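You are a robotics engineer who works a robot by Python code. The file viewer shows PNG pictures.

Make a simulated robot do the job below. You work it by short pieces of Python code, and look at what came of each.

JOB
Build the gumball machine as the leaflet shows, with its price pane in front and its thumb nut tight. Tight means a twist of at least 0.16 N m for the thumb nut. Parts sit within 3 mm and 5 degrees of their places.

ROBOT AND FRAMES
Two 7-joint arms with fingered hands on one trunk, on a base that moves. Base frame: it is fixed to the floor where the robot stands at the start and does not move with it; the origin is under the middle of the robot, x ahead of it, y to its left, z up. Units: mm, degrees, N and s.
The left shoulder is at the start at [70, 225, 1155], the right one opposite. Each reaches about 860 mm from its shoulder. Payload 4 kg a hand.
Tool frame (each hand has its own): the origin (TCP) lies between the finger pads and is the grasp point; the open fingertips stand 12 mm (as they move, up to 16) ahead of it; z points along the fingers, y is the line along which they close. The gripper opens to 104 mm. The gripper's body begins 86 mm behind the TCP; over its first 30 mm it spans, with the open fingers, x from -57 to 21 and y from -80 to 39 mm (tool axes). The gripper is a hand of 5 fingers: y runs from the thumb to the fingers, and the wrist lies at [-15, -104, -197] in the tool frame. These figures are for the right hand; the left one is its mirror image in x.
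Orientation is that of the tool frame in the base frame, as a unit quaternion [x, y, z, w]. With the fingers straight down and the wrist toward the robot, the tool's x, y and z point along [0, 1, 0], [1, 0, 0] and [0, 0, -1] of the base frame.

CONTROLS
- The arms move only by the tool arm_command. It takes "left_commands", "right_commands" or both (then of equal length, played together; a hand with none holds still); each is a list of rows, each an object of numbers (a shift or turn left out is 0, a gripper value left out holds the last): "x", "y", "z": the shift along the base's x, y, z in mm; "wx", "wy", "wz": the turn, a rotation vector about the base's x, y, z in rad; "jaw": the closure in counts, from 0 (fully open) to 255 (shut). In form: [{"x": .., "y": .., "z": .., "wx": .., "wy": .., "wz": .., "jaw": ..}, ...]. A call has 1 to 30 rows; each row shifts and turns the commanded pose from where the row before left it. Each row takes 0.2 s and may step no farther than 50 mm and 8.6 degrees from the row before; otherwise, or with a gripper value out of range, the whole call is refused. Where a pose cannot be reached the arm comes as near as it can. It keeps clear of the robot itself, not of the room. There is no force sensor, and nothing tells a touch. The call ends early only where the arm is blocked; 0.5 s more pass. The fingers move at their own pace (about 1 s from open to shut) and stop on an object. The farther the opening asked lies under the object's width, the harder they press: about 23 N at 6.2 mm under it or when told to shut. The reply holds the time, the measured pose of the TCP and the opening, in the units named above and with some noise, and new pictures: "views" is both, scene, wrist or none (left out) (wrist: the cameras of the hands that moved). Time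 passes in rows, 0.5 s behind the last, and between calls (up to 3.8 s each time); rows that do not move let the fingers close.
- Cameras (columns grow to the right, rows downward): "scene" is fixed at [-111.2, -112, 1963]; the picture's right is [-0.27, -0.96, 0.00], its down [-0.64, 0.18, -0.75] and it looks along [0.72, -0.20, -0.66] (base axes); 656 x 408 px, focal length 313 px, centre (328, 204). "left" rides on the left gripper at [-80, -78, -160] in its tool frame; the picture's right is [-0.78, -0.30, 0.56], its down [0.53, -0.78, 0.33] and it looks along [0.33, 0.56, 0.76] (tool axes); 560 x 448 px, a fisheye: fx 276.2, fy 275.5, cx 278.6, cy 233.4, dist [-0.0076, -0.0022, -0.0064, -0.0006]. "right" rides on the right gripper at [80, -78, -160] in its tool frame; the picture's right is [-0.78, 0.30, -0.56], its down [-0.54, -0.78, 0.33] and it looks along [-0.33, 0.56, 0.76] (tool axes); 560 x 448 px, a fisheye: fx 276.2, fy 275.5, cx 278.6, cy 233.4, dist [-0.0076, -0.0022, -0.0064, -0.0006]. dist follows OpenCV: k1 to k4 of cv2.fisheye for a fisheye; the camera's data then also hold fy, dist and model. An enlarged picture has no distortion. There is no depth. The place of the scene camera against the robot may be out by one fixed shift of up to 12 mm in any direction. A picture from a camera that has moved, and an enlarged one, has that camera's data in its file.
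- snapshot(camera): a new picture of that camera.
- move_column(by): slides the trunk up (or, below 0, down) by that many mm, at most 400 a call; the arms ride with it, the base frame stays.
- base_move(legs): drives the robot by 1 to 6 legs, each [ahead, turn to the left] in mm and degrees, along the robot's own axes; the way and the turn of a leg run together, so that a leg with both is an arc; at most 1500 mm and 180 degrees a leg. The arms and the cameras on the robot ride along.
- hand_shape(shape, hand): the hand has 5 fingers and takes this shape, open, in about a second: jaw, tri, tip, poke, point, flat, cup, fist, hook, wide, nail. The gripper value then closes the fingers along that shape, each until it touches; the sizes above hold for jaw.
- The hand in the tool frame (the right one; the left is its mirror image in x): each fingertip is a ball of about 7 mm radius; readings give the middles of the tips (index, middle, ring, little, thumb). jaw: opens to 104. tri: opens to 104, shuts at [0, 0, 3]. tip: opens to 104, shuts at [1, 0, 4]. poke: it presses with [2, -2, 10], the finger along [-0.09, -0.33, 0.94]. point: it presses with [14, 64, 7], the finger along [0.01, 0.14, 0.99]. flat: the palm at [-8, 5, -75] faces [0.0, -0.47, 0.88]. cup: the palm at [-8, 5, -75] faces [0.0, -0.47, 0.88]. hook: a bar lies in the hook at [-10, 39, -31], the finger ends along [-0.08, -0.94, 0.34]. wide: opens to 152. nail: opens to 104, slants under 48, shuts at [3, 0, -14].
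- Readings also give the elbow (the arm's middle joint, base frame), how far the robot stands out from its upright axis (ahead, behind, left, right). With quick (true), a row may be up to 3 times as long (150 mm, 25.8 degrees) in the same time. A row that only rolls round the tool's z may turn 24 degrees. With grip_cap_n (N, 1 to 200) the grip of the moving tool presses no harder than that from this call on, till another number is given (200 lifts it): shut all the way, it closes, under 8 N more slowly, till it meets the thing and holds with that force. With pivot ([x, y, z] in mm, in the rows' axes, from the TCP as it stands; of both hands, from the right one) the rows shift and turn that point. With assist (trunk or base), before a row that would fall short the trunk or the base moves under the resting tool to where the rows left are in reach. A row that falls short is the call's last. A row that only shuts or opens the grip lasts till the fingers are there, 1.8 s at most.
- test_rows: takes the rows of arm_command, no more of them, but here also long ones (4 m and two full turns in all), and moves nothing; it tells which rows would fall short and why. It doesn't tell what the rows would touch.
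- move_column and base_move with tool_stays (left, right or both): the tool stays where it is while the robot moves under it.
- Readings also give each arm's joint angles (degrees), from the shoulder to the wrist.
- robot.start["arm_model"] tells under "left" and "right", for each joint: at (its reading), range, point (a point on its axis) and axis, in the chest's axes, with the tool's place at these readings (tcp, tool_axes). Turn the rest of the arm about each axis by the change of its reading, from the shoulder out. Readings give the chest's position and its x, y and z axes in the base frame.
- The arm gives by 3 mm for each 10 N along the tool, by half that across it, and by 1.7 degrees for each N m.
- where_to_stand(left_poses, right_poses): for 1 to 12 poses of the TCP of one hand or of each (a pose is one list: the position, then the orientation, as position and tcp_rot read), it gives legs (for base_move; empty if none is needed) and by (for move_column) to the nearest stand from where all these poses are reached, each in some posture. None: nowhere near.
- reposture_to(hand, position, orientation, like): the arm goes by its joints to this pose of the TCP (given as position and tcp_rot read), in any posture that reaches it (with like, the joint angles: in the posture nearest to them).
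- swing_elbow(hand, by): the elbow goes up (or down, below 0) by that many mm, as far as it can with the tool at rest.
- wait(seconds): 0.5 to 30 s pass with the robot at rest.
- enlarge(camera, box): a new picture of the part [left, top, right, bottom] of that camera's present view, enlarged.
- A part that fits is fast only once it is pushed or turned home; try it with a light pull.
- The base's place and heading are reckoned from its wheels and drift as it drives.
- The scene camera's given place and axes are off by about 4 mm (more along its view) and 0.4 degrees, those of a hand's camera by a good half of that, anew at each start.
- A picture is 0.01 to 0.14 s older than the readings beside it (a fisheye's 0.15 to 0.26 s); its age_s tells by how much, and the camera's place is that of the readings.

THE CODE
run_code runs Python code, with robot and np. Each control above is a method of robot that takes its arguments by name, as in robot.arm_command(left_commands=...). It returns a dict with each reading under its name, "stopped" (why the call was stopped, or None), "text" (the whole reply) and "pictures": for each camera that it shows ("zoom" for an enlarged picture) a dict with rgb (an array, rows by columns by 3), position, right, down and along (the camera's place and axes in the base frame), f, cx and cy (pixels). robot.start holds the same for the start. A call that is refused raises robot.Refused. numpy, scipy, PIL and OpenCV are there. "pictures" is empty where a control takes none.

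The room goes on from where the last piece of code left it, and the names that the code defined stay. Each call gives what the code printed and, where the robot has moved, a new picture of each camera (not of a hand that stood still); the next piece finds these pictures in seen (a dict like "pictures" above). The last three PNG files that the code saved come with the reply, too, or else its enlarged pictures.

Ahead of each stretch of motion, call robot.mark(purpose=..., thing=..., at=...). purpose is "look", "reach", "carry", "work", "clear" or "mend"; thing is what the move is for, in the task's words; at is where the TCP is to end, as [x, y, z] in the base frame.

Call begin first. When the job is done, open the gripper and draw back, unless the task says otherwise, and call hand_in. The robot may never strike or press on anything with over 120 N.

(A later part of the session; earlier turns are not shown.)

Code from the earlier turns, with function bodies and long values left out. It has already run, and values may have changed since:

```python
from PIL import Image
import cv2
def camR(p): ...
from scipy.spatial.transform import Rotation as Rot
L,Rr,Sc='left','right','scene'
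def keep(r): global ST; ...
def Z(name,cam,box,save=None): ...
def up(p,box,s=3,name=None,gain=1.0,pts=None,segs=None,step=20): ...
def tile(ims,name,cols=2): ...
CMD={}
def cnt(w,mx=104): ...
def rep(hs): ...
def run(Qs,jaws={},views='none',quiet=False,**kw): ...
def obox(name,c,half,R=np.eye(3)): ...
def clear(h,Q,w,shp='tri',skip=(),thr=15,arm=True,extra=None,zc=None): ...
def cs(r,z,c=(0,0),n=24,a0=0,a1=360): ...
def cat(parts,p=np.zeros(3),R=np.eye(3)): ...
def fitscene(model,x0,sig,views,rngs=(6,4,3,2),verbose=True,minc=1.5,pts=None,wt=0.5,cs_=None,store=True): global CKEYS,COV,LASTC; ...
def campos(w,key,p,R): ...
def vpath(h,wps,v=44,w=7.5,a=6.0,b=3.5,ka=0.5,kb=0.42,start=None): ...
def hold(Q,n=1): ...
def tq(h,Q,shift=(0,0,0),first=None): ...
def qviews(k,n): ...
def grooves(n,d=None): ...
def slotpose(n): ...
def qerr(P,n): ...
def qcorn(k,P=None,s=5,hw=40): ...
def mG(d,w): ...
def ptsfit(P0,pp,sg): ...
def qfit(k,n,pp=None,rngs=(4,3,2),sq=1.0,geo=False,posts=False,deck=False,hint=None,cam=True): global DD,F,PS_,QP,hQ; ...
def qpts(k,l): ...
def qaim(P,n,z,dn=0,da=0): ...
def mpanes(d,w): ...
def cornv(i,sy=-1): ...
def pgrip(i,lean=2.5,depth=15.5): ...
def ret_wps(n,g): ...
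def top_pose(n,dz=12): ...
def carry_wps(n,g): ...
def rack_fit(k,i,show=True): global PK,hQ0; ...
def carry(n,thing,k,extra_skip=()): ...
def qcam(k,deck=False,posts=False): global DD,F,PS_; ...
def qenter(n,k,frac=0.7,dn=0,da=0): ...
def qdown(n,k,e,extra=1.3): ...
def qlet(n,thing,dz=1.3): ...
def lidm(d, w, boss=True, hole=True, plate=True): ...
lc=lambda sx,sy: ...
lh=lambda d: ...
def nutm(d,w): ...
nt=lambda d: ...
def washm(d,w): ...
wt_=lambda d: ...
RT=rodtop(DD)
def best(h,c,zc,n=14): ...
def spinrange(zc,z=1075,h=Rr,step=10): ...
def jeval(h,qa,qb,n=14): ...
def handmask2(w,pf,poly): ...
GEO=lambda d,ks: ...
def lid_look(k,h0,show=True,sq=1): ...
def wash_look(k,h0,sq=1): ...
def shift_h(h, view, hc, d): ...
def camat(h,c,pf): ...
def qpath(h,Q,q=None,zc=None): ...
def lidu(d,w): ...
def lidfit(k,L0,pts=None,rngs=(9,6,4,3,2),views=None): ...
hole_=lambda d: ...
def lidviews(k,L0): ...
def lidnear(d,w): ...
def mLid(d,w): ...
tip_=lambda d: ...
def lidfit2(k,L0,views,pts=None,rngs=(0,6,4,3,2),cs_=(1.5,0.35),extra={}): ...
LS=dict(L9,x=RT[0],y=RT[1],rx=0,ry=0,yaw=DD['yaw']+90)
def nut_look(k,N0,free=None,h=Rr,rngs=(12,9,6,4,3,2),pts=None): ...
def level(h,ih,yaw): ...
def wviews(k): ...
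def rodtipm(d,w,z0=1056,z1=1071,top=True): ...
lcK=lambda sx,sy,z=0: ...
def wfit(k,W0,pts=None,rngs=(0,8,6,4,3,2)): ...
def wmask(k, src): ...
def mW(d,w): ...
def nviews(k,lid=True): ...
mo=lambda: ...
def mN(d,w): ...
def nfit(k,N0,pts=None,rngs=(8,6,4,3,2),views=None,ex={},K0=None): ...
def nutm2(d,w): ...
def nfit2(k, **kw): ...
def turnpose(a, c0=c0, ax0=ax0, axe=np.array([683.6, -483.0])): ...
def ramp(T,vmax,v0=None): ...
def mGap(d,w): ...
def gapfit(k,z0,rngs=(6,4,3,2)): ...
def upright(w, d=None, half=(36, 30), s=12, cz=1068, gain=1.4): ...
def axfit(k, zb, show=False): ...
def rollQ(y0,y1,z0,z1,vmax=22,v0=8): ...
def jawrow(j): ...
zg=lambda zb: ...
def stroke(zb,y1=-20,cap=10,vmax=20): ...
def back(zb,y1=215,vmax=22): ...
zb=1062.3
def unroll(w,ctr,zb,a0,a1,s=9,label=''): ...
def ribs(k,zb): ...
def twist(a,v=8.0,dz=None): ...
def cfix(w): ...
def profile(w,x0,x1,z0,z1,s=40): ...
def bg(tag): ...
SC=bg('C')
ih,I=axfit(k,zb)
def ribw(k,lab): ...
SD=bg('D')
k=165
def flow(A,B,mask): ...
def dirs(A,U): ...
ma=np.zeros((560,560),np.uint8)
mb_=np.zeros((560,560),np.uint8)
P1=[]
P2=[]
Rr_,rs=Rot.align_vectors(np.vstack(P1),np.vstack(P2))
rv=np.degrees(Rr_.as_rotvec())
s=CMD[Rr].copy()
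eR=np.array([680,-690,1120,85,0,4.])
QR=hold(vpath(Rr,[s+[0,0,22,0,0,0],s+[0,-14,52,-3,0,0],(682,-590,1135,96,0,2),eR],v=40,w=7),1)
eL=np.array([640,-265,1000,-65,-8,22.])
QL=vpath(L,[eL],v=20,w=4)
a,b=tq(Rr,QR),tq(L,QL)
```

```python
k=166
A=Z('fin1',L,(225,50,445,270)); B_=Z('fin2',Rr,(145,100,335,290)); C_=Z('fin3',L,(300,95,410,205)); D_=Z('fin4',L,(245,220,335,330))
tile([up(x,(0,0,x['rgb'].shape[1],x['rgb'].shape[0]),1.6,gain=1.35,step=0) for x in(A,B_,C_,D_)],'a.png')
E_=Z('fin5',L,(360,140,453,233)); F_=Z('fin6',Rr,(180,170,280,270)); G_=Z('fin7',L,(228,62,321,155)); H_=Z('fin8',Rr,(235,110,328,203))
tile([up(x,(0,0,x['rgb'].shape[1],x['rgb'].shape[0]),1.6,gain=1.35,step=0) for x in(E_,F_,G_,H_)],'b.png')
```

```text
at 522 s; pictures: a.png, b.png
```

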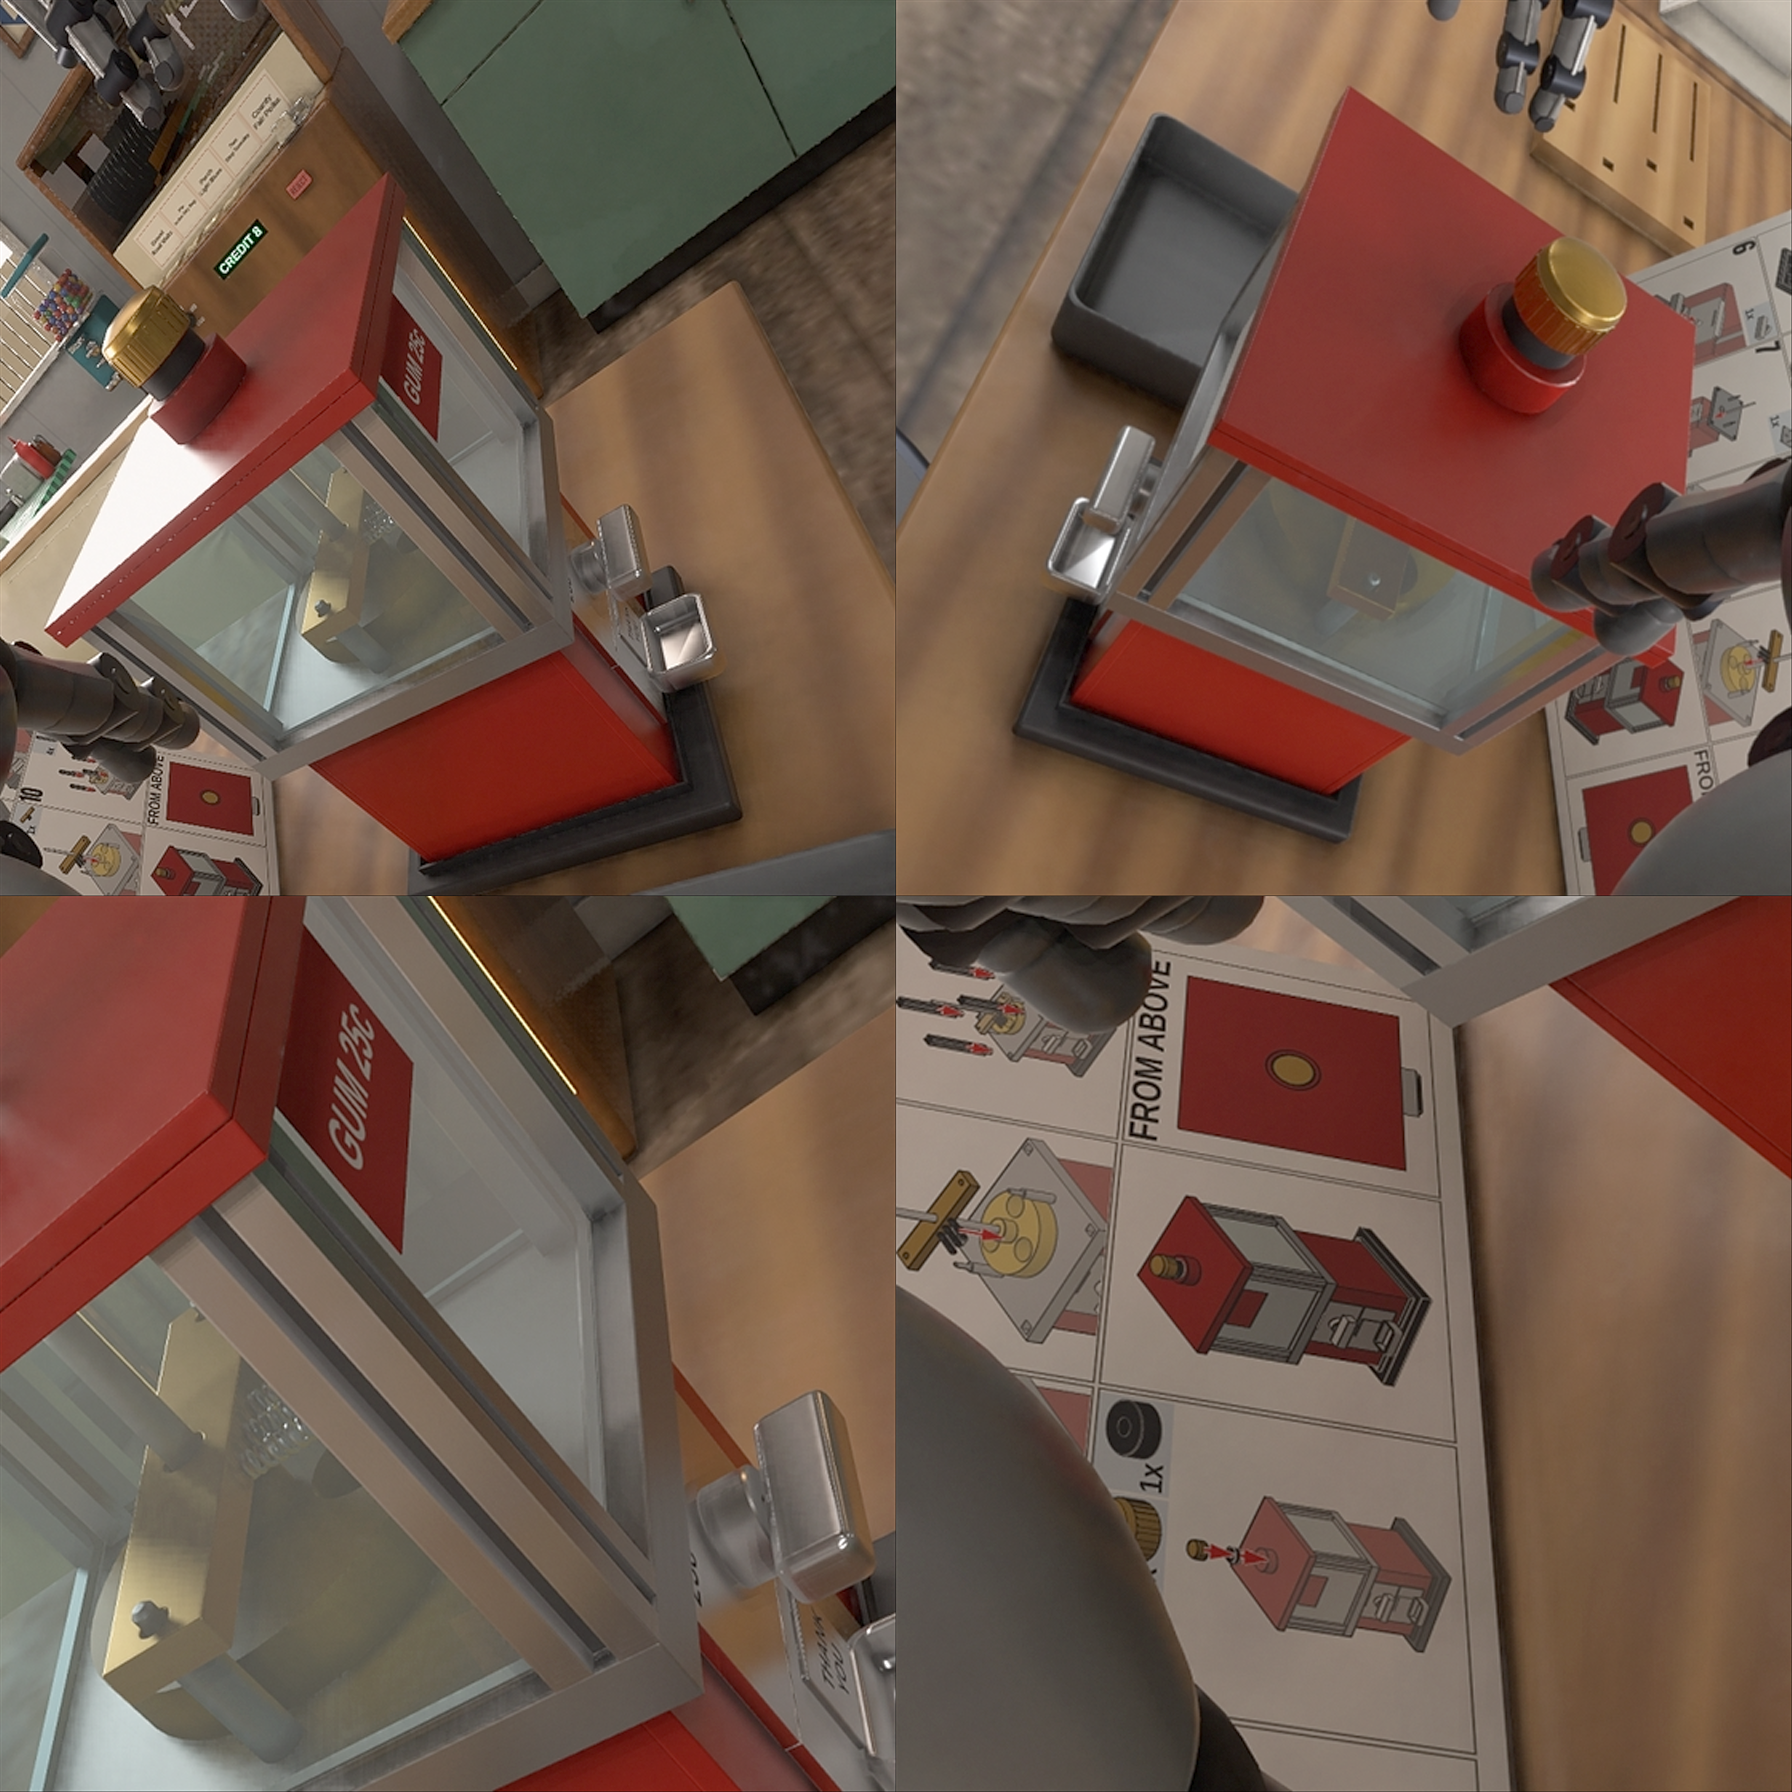

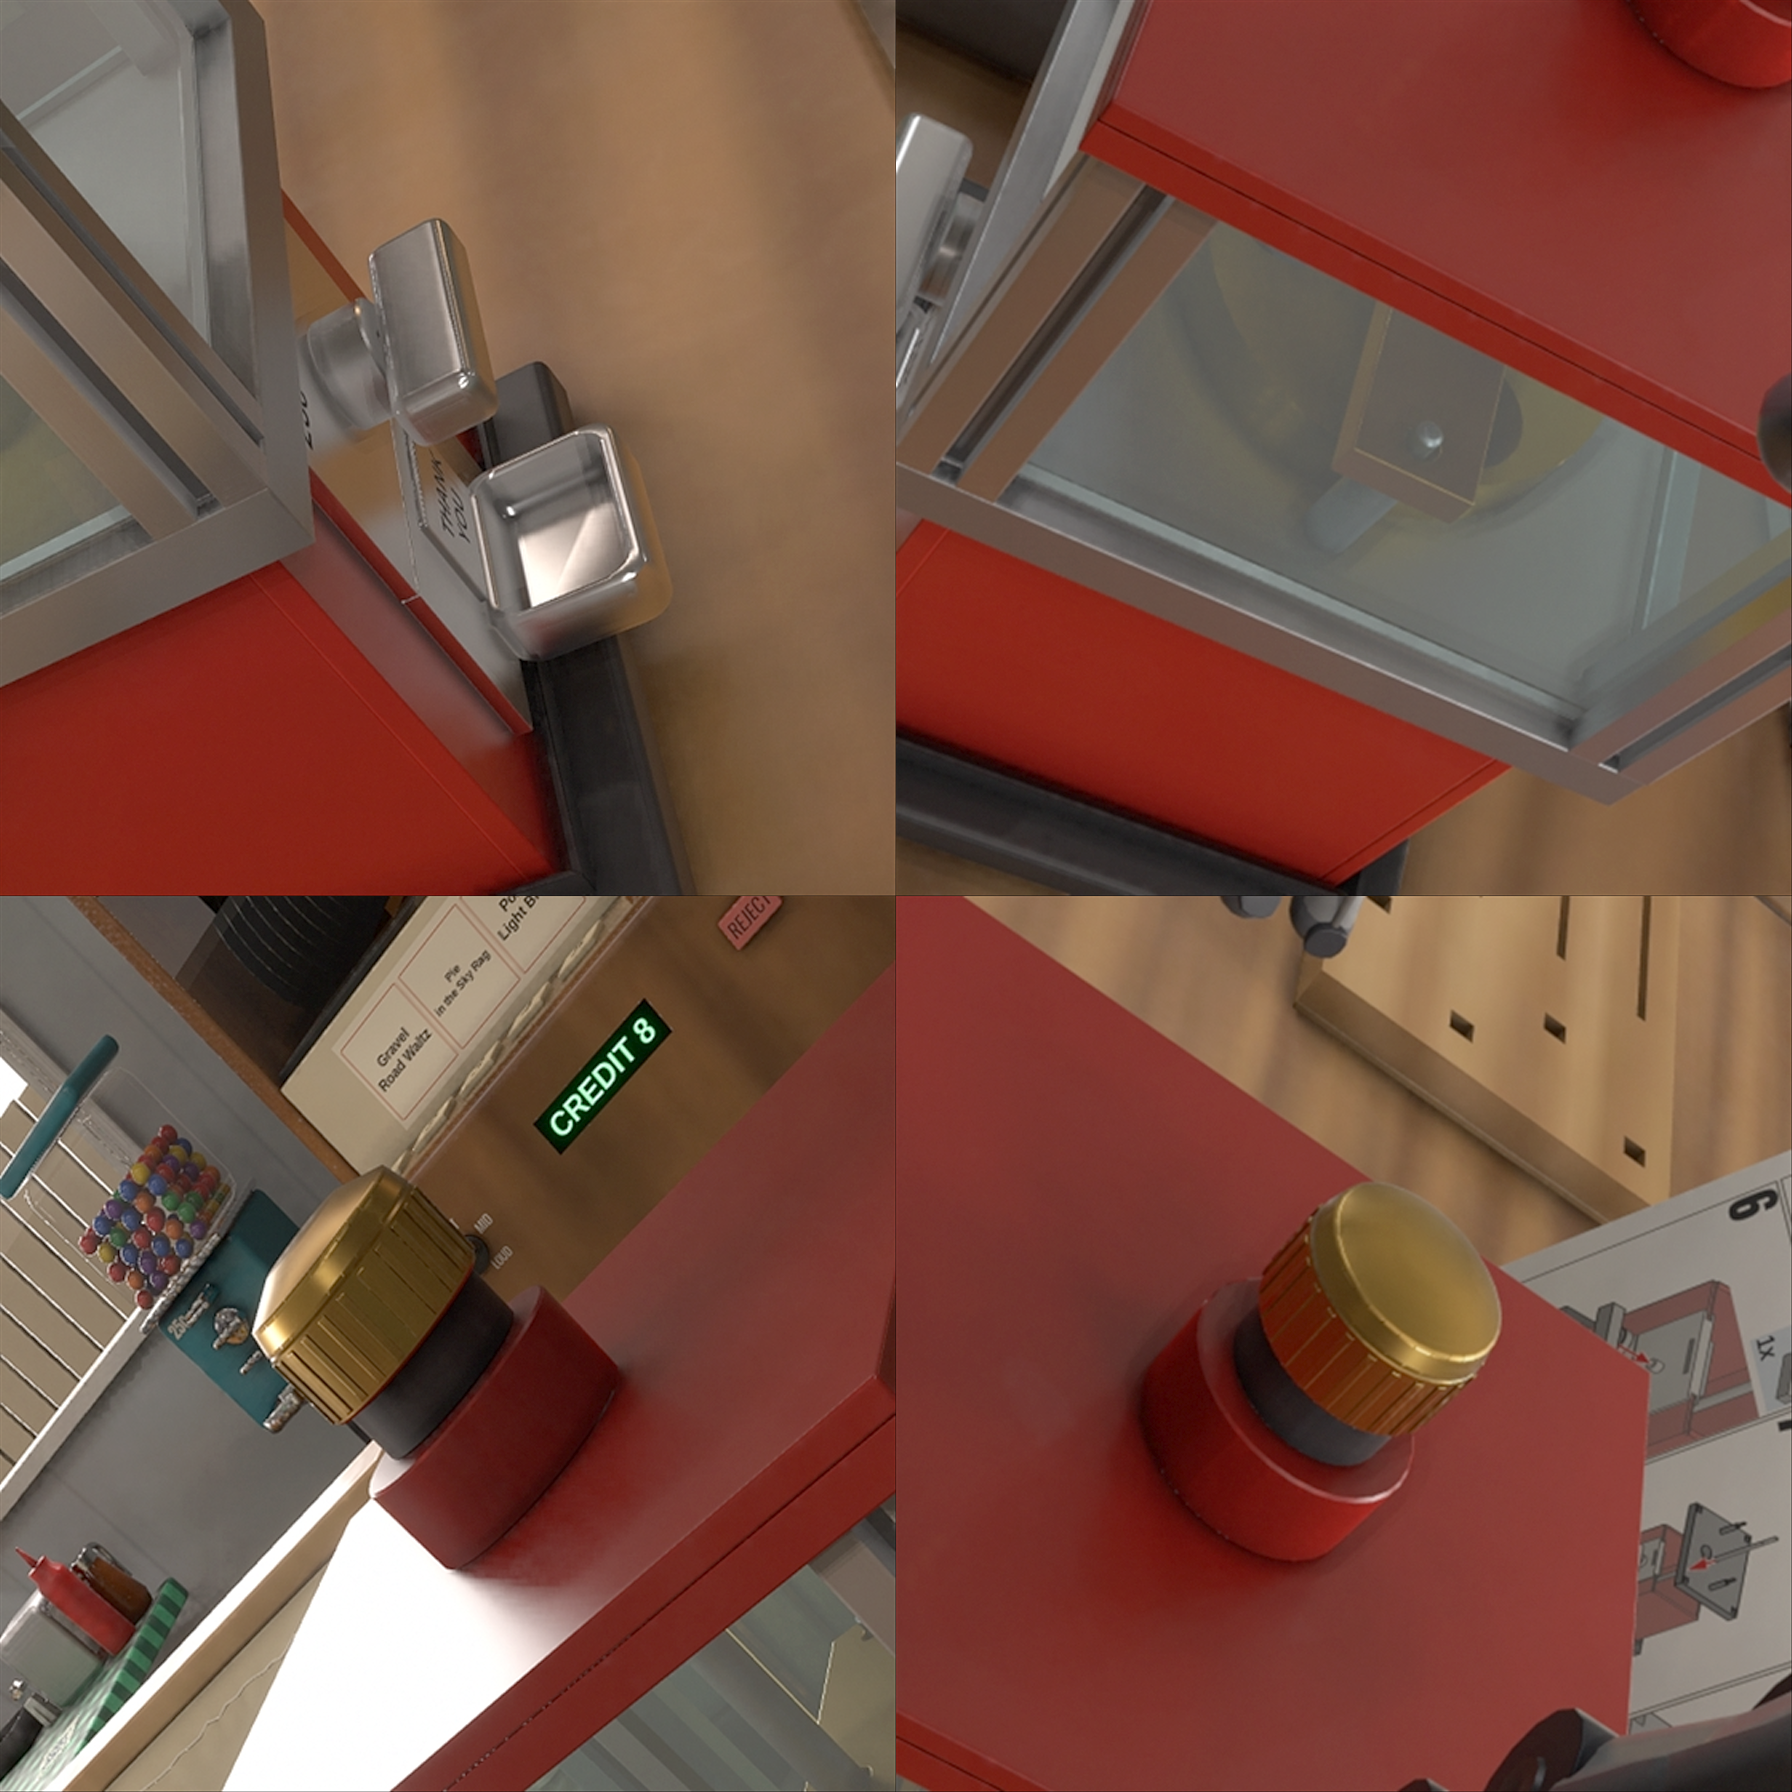

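Request:
hand_in()

```text
Handed in.
```

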